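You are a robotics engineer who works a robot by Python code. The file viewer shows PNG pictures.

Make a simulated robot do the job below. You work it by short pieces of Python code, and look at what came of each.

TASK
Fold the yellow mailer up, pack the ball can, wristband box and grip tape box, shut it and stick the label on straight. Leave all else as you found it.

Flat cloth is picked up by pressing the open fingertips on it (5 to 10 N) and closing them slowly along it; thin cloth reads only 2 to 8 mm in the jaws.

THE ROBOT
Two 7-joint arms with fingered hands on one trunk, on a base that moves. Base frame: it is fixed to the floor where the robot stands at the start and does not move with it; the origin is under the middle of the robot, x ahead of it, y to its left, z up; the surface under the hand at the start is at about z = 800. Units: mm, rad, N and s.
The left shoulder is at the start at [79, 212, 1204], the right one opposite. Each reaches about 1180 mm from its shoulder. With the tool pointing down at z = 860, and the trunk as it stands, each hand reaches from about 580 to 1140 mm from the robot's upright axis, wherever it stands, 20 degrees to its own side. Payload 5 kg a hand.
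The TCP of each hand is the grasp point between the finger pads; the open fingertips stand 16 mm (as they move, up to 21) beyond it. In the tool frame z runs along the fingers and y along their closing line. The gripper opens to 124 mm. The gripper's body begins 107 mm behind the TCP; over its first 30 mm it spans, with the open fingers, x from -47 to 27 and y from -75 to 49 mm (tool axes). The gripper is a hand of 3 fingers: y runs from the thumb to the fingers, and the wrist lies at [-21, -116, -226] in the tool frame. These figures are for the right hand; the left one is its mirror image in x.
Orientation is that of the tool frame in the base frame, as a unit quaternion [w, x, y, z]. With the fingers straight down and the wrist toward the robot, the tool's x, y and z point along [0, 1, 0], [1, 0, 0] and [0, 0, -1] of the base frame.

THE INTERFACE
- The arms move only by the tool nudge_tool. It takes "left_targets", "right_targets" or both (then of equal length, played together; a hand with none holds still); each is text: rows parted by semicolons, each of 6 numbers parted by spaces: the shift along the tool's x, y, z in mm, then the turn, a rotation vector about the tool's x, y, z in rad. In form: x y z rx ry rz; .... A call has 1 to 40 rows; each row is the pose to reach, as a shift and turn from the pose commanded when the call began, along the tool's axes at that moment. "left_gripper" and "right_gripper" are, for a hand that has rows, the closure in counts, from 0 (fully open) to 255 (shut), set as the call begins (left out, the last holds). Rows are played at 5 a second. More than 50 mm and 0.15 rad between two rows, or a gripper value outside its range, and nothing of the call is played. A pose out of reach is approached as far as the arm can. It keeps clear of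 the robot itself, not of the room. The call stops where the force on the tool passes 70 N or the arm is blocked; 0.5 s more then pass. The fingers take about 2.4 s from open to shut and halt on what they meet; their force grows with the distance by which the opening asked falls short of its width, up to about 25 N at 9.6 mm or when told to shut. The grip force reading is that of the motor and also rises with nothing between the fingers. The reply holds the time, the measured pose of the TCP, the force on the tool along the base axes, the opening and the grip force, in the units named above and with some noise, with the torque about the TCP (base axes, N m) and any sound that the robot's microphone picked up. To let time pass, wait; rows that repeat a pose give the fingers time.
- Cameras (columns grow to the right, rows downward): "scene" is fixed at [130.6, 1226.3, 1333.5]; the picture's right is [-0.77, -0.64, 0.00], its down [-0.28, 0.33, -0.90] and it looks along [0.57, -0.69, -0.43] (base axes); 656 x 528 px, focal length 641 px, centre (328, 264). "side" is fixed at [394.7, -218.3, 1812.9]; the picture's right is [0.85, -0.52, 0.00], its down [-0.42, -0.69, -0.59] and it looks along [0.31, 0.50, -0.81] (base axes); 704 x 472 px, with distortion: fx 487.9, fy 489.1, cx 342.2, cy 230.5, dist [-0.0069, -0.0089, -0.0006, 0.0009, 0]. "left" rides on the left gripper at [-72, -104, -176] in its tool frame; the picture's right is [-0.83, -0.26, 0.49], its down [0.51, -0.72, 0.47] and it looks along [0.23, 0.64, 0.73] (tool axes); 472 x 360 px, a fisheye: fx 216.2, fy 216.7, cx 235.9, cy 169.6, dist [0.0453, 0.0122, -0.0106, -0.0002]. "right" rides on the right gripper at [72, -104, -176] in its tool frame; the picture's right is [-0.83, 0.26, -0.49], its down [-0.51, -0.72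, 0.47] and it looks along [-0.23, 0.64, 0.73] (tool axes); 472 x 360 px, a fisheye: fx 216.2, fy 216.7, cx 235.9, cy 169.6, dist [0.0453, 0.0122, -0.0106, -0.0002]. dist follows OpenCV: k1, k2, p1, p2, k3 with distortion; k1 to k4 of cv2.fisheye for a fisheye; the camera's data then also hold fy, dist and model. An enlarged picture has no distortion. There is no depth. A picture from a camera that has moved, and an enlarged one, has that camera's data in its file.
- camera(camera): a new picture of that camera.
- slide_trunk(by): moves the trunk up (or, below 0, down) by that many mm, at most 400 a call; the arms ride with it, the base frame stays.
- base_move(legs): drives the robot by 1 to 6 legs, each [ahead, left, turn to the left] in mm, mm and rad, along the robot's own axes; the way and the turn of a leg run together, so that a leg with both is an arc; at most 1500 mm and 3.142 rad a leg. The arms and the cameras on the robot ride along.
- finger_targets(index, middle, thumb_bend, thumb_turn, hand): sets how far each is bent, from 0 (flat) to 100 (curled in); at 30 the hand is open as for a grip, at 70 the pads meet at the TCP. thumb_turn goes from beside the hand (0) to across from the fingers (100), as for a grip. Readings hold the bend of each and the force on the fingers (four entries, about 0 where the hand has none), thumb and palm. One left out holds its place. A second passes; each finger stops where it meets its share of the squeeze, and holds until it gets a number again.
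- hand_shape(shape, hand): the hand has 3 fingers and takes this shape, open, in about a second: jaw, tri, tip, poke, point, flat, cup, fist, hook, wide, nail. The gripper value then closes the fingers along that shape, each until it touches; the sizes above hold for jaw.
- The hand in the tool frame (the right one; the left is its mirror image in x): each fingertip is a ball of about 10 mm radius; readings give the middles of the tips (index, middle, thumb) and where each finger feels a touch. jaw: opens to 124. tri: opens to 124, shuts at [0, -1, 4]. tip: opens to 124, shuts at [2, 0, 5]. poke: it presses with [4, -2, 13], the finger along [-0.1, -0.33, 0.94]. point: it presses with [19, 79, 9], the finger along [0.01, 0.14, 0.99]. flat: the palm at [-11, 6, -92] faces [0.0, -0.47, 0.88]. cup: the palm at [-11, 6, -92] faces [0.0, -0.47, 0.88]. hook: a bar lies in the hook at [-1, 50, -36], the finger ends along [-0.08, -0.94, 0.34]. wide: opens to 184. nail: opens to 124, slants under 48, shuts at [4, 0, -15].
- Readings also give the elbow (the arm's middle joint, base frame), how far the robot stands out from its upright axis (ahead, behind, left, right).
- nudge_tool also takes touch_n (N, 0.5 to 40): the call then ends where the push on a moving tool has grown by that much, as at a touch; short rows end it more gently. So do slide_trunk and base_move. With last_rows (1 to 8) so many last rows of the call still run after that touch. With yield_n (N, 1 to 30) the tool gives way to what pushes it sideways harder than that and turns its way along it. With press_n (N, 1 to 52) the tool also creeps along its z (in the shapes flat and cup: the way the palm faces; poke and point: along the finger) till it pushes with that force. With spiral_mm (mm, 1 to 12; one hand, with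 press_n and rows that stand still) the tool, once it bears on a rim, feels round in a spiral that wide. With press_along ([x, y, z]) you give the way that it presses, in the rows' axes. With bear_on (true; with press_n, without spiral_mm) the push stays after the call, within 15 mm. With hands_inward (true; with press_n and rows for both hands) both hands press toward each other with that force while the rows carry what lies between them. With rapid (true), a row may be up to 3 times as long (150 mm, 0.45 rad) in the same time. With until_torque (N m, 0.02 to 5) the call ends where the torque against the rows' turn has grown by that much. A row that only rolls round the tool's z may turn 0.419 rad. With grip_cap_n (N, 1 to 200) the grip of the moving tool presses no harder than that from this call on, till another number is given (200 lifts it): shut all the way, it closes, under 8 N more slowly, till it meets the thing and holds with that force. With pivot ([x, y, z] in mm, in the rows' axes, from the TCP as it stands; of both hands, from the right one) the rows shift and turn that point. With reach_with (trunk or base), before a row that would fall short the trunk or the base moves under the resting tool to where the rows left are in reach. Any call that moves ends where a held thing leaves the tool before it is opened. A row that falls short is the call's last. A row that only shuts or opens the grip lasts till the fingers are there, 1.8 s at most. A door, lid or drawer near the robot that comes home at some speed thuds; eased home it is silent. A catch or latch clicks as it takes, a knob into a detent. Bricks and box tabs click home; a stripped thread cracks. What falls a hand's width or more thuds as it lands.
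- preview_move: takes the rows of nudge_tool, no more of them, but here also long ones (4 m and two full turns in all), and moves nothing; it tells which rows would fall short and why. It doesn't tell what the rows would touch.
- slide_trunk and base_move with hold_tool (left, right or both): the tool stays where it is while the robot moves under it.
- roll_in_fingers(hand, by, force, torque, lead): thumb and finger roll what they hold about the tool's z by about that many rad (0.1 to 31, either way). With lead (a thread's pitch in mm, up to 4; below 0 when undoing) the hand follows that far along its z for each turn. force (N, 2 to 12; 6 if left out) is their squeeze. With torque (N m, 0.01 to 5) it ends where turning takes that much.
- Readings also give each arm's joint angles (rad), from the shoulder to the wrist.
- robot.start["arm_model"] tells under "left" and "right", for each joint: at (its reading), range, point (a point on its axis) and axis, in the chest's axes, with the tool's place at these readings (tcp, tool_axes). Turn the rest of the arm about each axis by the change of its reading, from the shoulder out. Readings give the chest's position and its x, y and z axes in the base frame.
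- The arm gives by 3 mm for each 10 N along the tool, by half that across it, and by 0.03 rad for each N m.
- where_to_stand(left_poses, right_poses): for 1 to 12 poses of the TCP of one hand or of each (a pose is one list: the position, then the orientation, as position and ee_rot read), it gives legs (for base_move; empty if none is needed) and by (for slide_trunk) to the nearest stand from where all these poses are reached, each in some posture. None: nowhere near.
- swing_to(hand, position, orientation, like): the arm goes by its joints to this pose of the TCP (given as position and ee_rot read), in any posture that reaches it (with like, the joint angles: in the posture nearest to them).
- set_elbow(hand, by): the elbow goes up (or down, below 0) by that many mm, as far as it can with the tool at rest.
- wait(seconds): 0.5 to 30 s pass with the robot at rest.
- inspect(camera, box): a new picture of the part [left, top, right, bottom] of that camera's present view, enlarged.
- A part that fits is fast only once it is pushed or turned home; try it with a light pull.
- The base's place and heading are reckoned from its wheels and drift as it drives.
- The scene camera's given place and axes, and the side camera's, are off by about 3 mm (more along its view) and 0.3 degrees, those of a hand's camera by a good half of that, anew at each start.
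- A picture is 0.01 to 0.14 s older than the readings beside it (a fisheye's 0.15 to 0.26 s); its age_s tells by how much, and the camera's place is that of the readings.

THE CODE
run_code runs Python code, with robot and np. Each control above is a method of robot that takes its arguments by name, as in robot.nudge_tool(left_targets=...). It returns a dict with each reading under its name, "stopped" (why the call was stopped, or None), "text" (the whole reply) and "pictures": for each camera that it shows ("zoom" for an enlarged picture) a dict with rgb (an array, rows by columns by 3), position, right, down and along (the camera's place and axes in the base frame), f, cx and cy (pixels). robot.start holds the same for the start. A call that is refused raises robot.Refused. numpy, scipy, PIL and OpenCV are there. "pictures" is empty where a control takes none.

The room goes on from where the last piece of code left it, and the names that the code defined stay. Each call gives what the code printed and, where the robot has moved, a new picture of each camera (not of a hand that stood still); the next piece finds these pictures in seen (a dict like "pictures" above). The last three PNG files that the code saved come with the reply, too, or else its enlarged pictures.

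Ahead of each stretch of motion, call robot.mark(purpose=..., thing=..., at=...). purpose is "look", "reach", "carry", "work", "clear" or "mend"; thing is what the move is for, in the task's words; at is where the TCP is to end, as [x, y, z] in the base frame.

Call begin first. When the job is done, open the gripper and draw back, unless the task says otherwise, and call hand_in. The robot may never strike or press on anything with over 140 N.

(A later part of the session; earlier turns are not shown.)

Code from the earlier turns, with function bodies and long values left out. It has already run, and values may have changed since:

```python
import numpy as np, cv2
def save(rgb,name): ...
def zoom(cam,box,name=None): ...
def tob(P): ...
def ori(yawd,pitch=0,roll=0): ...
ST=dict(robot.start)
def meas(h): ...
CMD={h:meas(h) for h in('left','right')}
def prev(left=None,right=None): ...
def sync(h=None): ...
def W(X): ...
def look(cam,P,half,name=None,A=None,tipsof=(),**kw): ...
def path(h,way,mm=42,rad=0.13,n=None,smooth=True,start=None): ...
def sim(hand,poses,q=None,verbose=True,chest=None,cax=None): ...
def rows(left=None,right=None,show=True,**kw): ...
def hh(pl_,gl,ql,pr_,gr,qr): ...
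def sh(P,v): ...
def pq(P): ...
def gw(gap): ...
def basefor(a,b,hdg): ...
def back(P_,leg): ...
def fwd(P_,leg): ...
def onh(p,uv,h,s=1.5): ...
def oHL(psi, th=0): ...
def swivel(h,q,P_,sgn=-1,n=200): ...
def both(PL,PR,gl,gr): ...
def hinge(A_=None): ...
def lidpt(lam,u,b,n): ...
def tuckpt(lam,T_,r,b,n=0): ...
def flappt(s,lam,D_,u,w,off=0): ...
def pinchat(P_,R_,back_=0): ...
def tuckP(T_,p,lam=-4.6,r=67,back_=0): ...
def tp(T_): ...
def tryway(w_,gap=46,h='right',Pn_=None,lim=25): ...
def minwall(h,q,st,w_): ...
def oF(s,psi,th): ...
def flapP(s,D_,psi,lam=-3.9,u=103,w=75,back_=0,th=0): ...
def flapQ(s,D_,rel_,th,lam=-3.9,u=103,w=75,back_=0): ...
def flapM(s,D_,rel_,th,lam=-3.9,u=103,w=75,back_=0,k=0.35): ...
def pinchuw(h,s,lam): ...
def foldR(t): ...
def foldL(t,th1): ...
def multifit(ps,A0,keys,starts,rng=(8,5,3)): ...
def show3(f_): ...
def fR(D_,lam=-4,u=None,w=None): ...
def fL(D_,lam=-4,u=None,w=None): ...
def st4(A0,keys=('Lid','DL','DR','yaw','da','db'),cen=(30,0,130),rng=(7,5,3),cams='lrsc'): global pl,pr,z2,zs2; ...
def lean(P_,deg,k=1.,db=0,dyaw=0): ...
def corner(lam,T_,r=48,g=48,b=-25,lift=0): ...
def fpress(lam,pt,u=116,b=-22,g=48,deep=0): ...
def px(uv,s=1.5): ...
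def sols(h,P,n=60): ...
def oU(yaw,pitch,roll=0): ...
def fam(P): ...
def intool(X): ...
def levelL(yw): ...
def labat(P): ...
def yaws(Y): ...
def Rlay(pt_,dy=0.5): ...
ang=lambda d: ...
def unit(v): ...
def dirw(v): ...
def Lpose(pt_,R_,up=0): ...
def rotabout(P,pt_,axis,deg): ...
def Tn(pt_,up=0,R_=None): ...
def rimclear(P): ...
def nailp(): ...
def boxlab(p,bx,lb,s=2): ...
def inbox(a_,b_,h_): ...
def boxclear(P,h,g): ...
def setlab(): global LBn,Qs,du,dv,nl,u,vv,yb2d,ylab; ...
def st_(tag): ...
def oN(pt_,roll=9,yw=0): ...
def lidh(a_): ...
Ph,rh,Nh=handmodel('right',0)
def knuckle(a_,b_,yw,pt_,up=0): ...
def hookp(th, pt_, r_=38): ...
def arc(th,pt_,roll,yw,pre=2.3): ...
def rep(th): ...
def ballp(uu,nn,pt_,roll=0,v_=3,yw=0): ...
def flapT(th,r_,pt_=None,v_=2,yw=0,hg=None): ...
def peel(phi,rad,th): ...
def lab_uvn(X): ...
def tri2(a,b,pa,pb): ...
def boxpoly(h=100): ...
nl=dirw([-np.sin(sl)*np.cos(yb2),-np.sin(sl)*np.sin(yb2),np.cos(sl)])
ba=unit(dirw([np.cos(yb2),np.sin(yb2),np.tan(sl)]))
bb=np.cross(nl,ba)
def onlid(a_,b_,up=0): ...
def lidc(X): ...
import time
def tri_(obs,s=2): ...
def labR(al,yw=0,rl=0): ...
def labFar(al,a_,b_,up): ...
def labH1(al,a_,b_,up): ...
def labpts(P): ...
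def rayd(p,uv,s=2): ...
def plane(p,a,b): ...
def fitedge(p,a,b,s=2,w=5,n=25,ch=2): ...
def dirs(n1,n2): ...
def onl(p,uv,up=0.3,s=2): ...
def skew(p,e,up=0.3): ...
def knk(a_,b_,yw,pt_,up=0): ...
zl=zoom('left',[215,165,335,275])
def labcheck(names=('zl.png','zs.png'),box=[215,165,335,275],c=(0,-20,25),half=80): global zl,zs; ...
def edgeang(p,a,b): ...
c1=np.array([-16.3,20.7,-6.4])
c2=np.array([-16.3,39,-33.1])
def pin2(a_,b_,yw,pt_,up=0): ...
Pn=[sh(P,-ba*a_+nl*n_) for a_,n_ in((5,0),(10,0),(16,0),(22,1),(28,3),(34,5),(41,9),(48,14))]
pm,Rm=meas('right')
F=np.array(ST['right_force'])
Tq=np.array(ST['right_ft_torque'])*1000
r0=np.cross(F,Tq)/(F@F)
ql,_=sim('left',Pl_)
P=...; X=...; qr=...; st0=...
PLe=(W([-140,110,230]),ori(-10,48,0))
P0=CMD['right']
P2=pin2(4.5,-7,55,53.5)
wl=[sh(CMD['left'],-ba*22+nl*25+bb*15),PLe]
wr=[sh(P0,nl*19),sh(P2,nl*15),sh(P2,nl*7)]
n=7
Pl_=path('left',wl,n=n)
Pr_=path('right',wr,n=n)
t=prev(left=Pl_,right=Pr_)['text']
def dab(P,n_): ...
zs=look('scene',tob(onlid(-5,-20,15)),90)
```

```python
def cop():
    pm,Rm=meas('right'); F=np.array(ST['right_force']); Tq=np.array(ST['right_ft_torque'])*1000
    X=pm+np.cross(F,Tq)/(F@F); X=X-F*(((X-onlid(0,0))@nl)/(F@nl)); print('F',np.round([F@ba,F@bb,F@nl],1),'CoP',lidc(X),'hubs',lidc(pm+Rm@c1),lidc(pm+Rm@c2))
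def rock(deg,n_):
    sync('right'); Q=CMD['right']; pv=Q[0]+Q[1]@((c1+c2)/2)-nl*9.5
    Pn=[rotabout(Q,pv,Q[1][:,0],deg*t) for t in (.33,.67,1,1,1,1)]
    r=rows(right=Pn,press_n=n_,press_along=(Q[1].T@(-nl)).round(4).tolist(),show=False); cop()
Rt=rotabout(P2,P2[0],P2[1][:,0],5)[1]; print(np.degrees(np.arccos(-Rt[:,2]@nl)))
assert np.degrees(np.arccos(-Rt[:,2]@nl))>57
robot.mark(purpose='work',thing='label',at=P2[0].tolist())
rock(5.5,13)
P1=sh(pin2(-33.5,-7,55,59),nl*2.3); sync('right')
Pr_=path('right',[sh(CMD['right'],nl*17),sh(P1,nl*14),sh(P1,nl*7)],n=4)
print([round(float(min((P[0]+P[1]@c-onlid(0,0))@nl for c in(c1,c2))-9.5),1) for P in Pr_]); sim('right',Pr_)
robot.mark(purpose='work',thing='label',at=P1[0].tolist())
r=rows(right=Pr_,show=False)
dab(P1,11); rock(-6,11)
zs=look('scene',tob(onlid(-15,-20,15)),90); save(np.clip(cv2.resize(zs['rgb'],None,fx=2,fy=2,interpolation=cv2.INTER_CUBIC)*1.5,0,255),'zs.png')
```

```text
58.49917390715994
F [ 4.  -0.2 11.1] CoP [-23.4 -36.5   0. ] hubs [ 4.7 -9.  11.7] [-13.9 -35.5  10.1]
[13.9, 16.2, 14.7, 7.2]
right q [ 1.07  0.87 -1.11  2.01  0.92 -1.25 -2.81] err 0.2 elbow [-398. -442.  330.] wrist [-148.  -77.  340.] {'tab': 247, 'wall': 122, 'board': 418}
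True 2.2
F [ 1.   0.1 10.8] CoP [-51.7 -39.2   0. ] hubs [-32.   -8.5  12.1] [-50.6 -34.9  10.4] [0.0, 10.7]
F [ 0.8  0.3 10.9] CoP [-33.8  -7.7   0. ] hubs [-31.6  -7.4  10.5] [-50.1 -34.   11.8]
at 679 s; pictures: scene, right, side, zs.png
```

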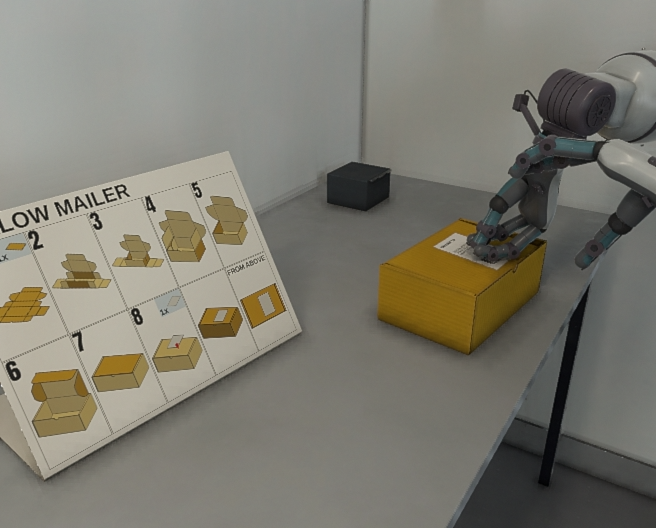

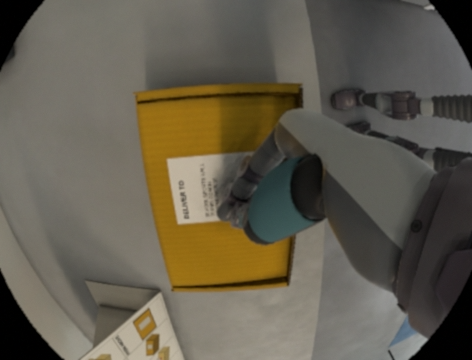

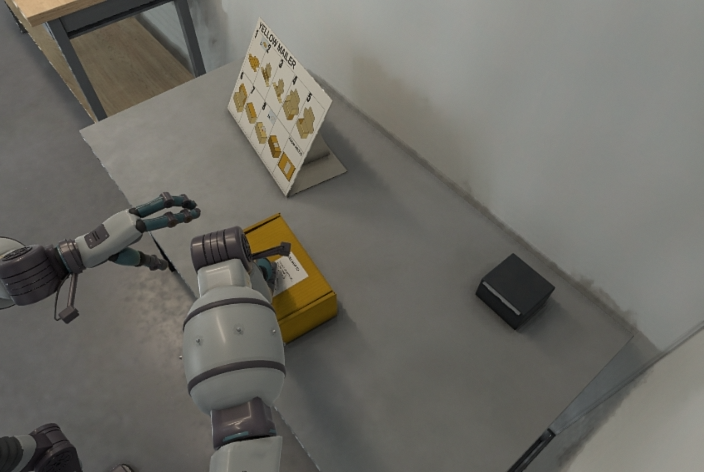

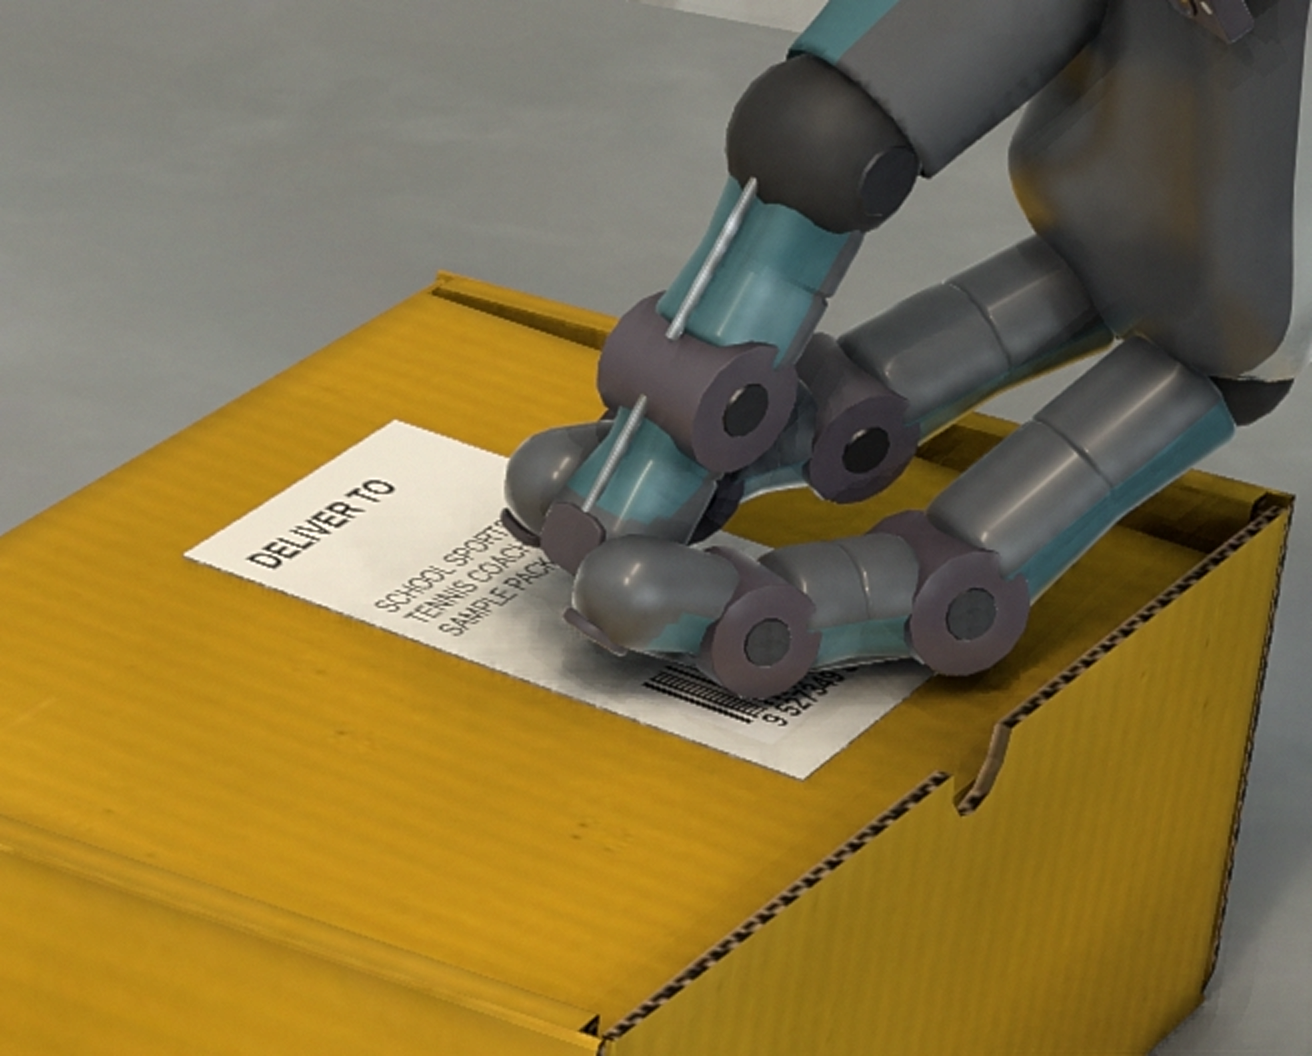

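```python
P3=sh(pin2(-2,-40,55,50),nl*0.5); sync('right')
Pr_=path('right',[sh(CMD['right'],nl*16),sh(P3,nl*14),sh(P3,nl*7)],n=4)
q,w=sim('right',Pr_); assert w['wall']>70
robot.mark(purpose='work',thing='label',at=P3[0].tolist())
r=rows(right=Pr_,show=False); dab(P3,11)
sync('right'); P0=CMD['right']; qr=np.array(ST['right_joint angles'])
for tgt,yw,pt_ in (([-70,-60,290],25,60),([-100,-60,280],20,65),([-60,-90,300],10,60),([-110,-40,290],25,70)):
    PE=(W(tgt),oU(yw,pt_)); q,mw,m6,es=minwall('right',qr,P0,[sh(P0,nl*70),PE]); print(tgt,int(mw),es,q.round(2),hh(meas('left'),124,np.array(ST['left_joint angles']),PE,124,q),boxclear(PE,'right',124)[0])
```

```text
right q [ 1.15  0.85 -1.12  1.89  1.04 -1.38 -2.91] err 0.2 elbow [-378. -434.  348.] wrist [-98. -91. 357.] {'tab': 261, 'wall': 132, 'board': 418}
True 2.3
F [ 0.5 -1.6 10.5] CoP [ -9.7 -42.2  -0. ] hubs [ -3.  -40.2  11.6] [-21.4 -66.7  14.9] [0.0, 10.6]
[-70, -60, 290] 84 [(-369, -439, 372), (-405, -479, 398)] [ 1.21  0.98 -0.97  2.25  1.1  -1.52 -2.44] (140, 'index', 'middle') 114
[-100, -60, 280] 71 [(-369, -439, 372), (-428, -490, 388)] [ 1.14  1.02 -0.98  2.36  0.95 -1.48 -2.28] (134, 'index', 'thumb') 103
[-60, -90, 300] 91 [(-369, -439, 372), (-396, -472, 397)] [ 1.23  0.96 -0.96  2.24  1.04 -1.62 -2.2 ] (156, 'index', 'middle') 123
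[-110, -40, 290] 64 [(-369, -439, 372), (-439, -496, 386)] [ 1.11  1.04 -0.97  2.41  0.89 -1.4  -2.33] (117, 'index', 'thumb') 111
at 683 s; pictures: scene, right, side
```

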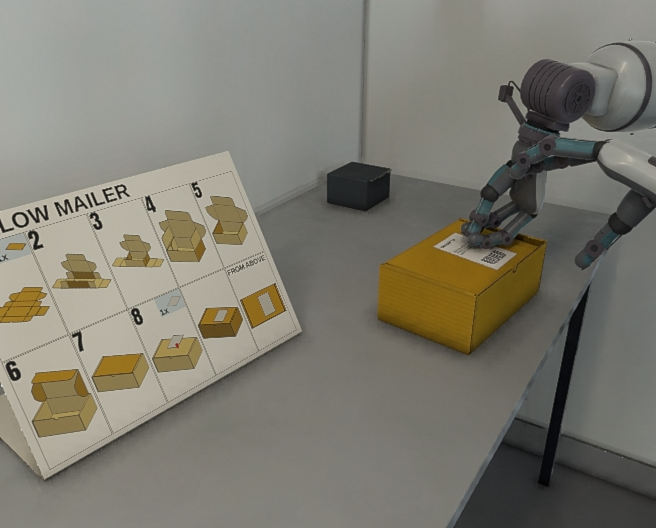

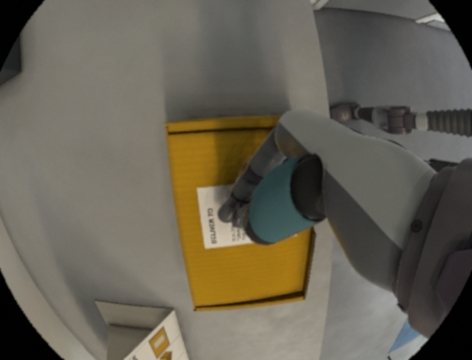

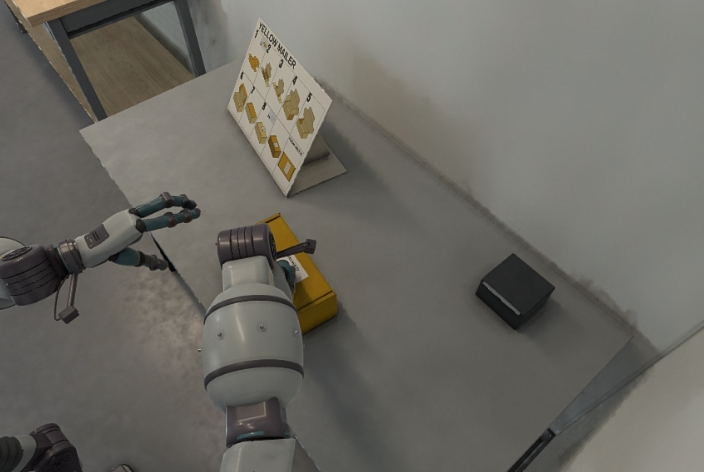

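```python
PE=(W([-20,-75,325]),oU(12,55))
q,mw,m6,es=minwall('right',qr,P0,[sh(P0,nl*60),PE]); print(mw,es); assert mw>90
robot.mark(purpose='clear',thing='yellow mailer',at=PE[0].tolist())
r=rows(right=[sh(P0,nl*22),sh(P0,nl*55)],show=False)
Pr_=path('right',[PE],rad=0.1)
r=rows(right=Pr_+[PE]*2,right_gripper=gw(124))
time.sleep(0.4)
zb=zoom('scene',[370,210,555,359]); save(np.clip(cv2.resize(zb['rgb'],None,fx=2,fy=2,interpolation=cv2.INTER_CUBIC)*1.4,0,255),'zb.png')
zr=look('right',tob(onlid(0,0,0)),150); save(np.clip(cv2.resize(zr['rgb'],None,fx=2,fy=2,interpolation=cv2.INTER_CUBIC)*1.2,0,255),'zr.png')
zl=look('left',tob(onlid(0,0,-20)),150); save(np.clip(cv2.resize(zl['rgb'],None,fx=2,fy=2,interpolation=cv2.INTER_CUBIC)*1.2,0,255),'zl.png')
```

```text
123 [(-371, -438, 368), (-353, -441, 408)]
t 686.5 stopped: None ["right joints allow a turn about the tool's z of: [3.665, -1.92]", 'stops so far: 1']
  l tcp [-141.2  108.3  230. ] F [0.9 0.5 0.3] gap 123.7 ff [0.0, 0.0, 0.0, 0.1, 0.0, 0.0] elb [-576.  531.  126.] 
     tips [[-92.7, 92.4, 280.4], [-87.8, 114.2, 280.5], [-187.8, 116.1, 174.8]]
  r tcp [-21.1 -74.3 323.7] F [0.7 0.  1.1] gap 125.1 ff [0.0, 0.0, 0.0, 0.1, 0.1, 0.0] elb [-355. -440.  407.] 
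     tips [[-55.4, -90.1, 262.4], [-60.5, -67.4, 262.1], [20.6, -66.1, 382.5]]
at 687 s; pictures: scene, right, side, zb.png, zr.png, zl.png
```

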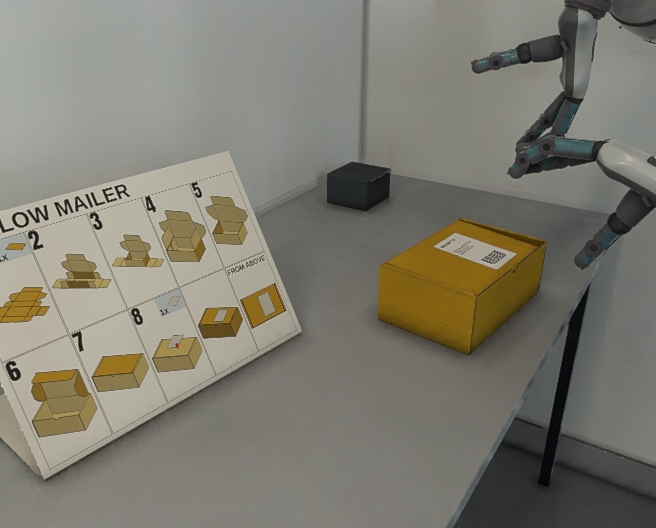

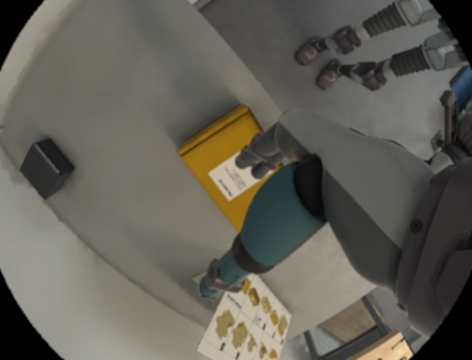

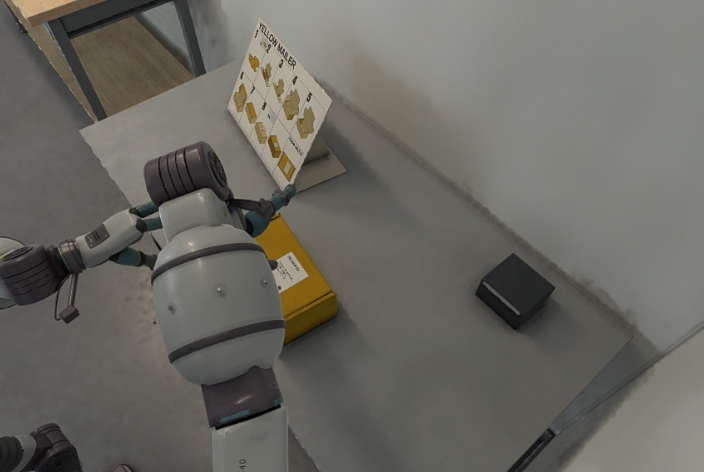

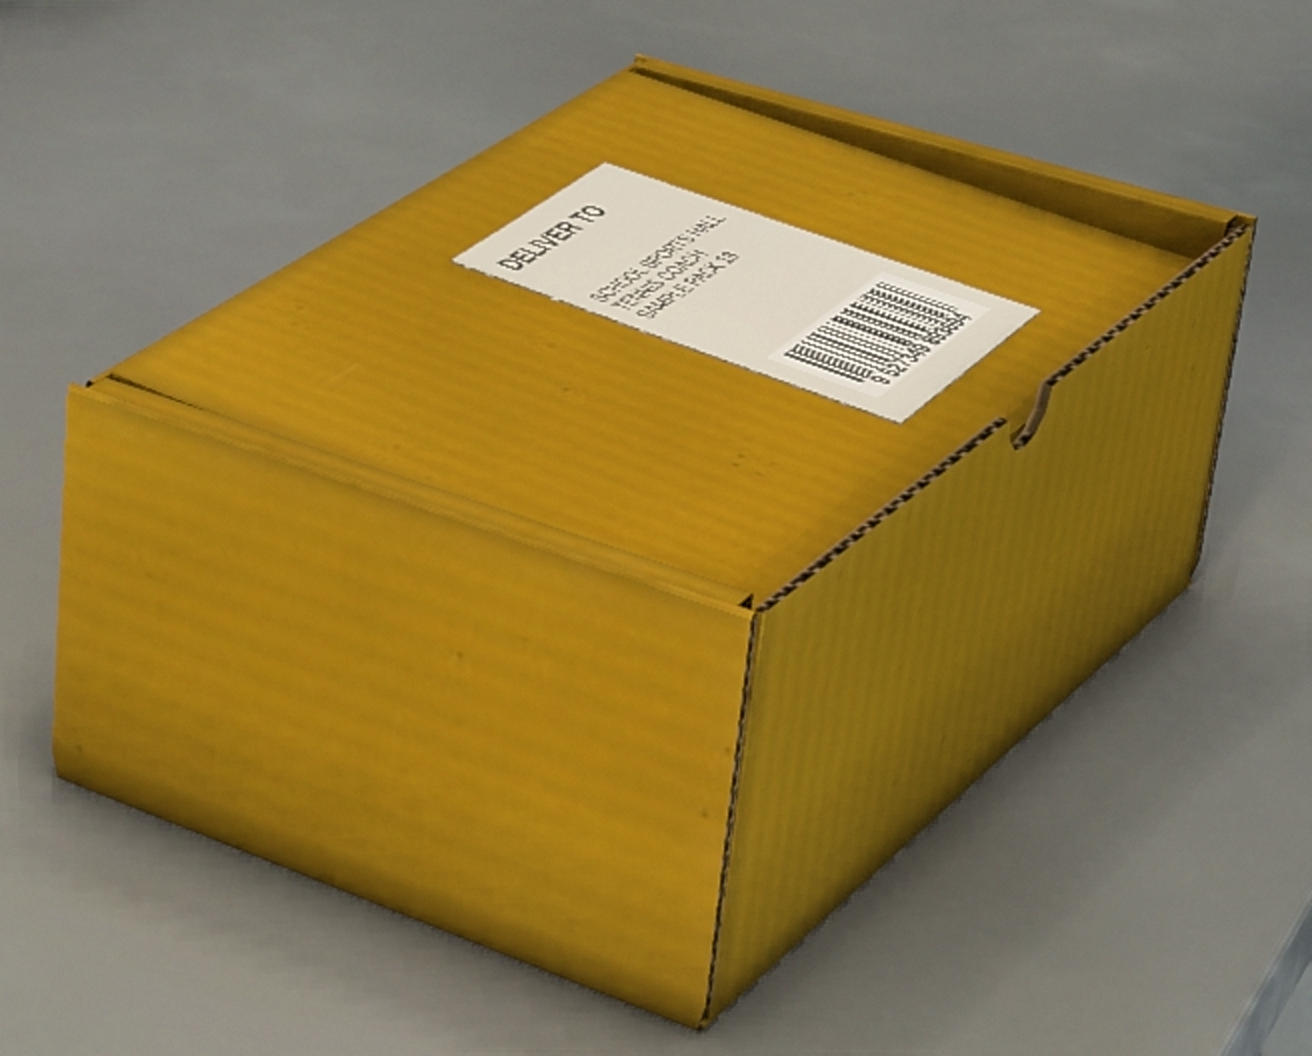

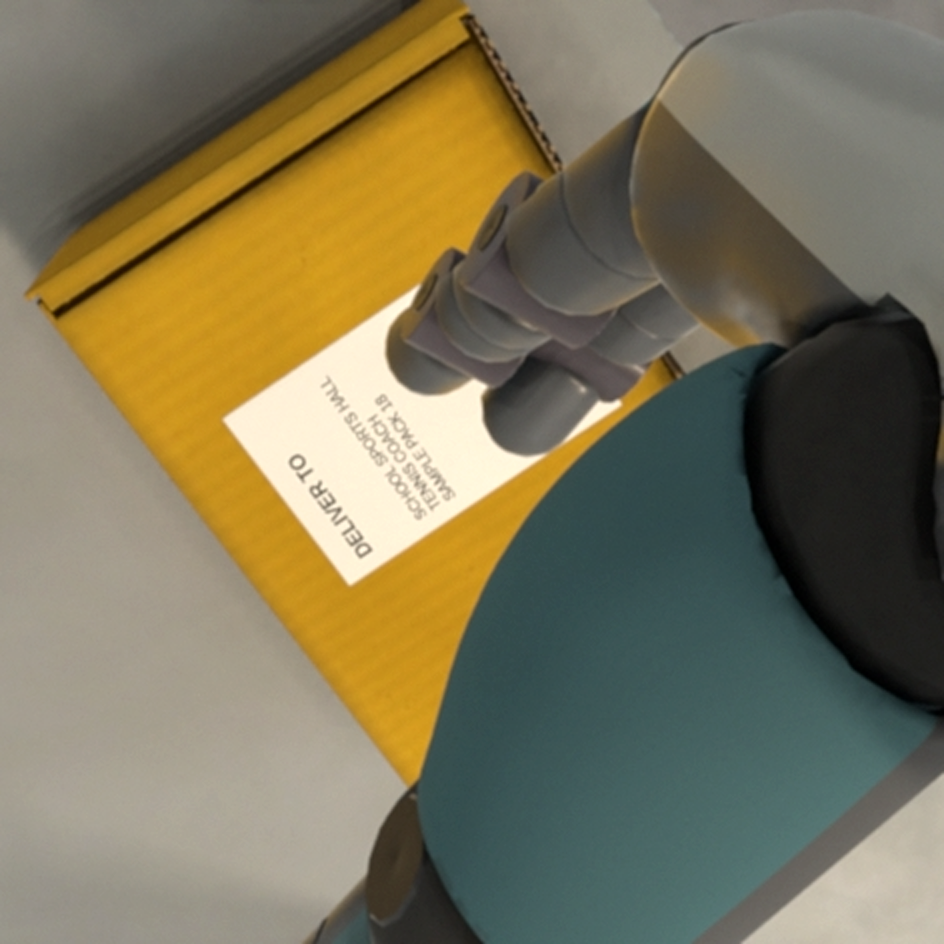

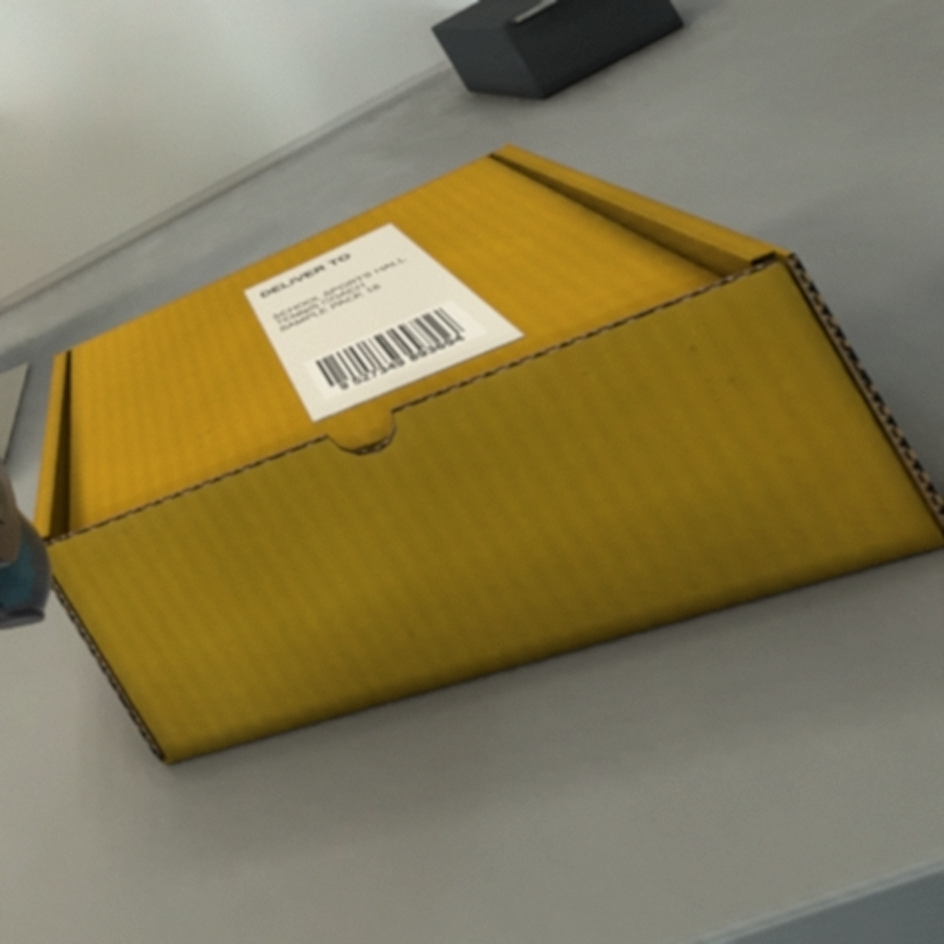

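```python
e1=fitedge(zr,(228,425),(347,580),w=3); b1=fitedge(zr,(62,332),(402,778),w=3)
print('top view: far edge',skew(zr,e1),'lid back edge',skew(zr,b1,-1),'long edges',edgeang(zr,(230,414),(410,291)),edgeang(zr,(358,582),(540,460)))
_=boxlab(zb,{'FL':(755,614),'FR':(1258,220),'BL':(68,384),'BR':(637,54)},{'FL':(452,259),'FR':(605,162),'NR':(1042,310),'NL':(902,423)},s=2)
s0=robot.start['pictures']; now={c:robot.camera(camera=c)['pictures'][c]['rgb'] for c in('scene','side')}
save(np.hstack([s0['scene']['rgb'],now['scene']]),'c1.png'); save(np.hstack([s0['side']['rgb'],now['side']]),'c2.png')
zz=zoom('scene',[0,145,310,480]); save(np.clip(cv2.resize(zz['rgb'],None,fx=1.8,fy=1.8,interpolation=cv2.INTER_CUBIC)*1.25,0,255),'bd.png')
```

```text
top view: far edge 1.7 lid back edge 0.8 long edges (1.91, 0.04) (2.16, 0.03)
box centre [-9.6 -7. ] yaw -12.89 res 2.0
FL [ 45.4  -2.8 100.4] in box [52.6 16.4]
FR [ 29.9 -75.5 100.5] in box [ 53.8 -58. ]
NR [-82.  -49.7  94.4] in box [-61.  -57.8]
NL [-66.7  24.1  94.3] in box [-62.6  17.5]
FR NR skew -0.1 115.0
FL NL skew -0.58 115.4
FL FR skew 0.91 74.4
NL NR skew 1.2 75.4
at 687 s; pictures: c1.png, c2.png, bd.png
```

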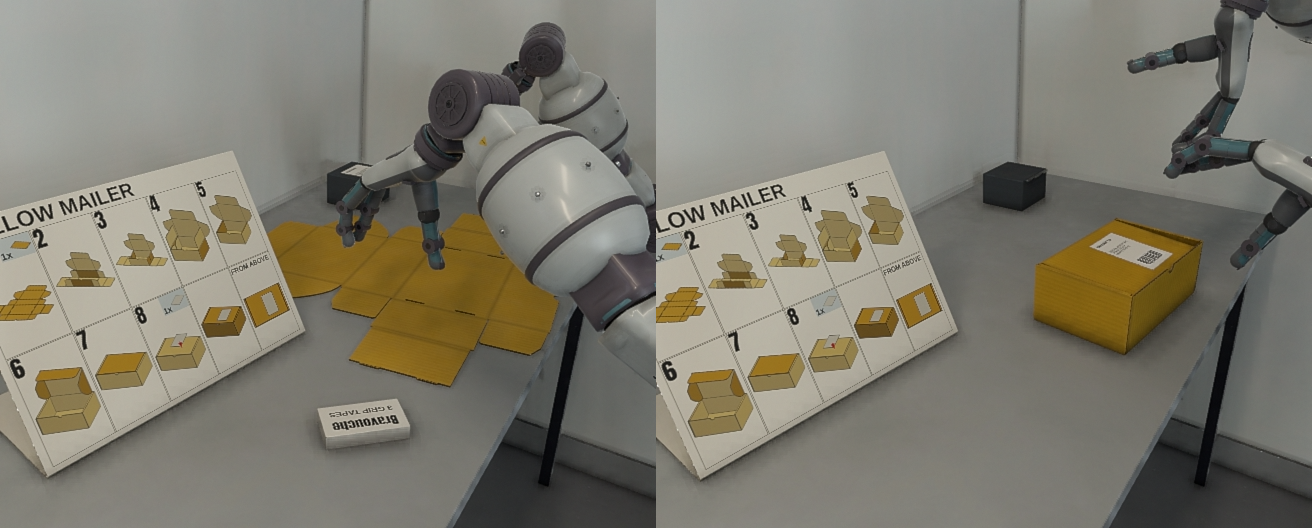

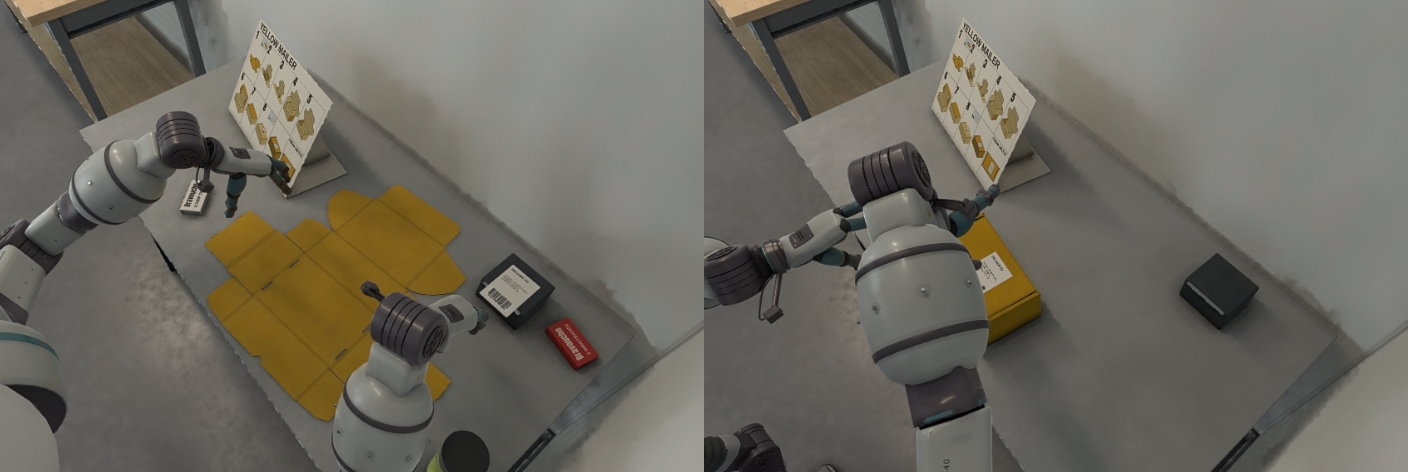

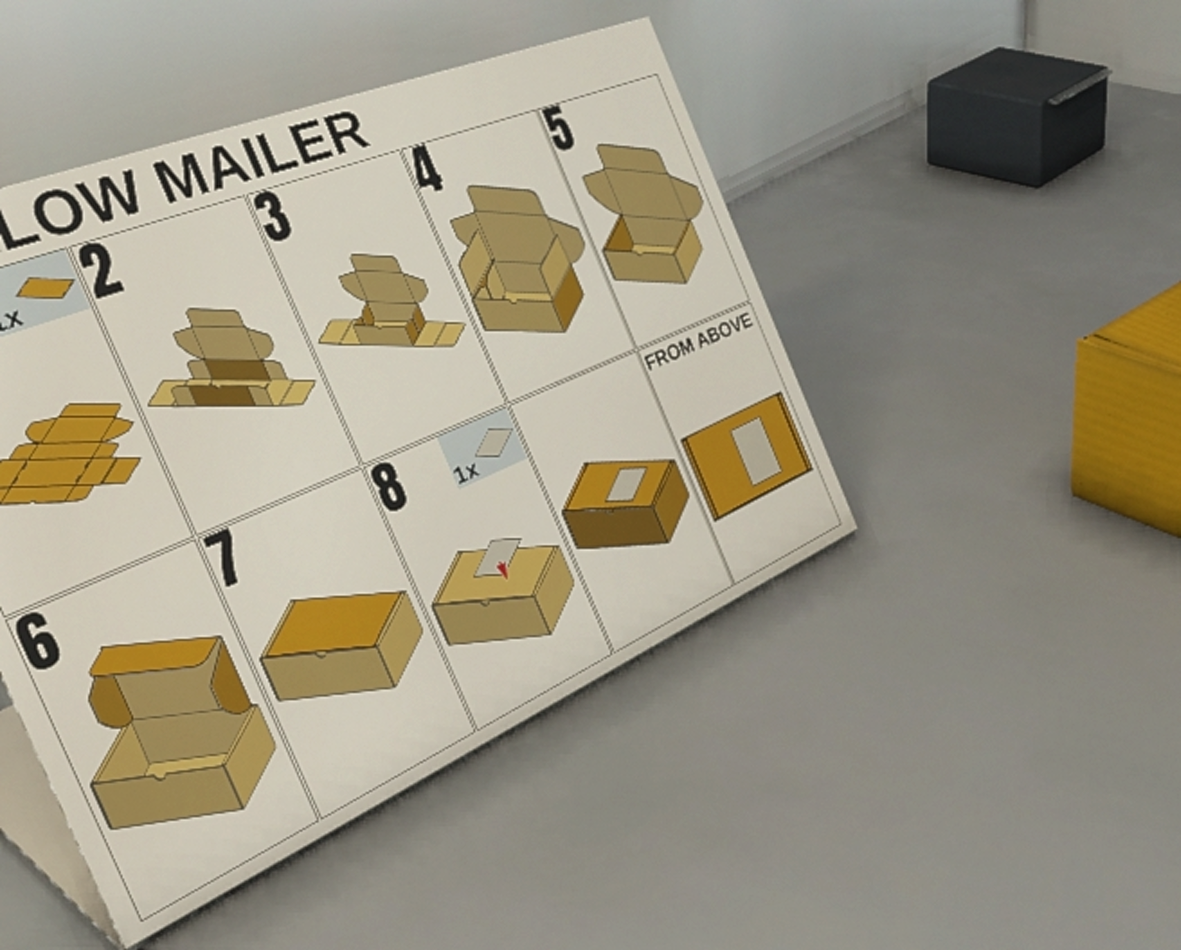

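Request:
hand_in()

```text
Handed in.
```

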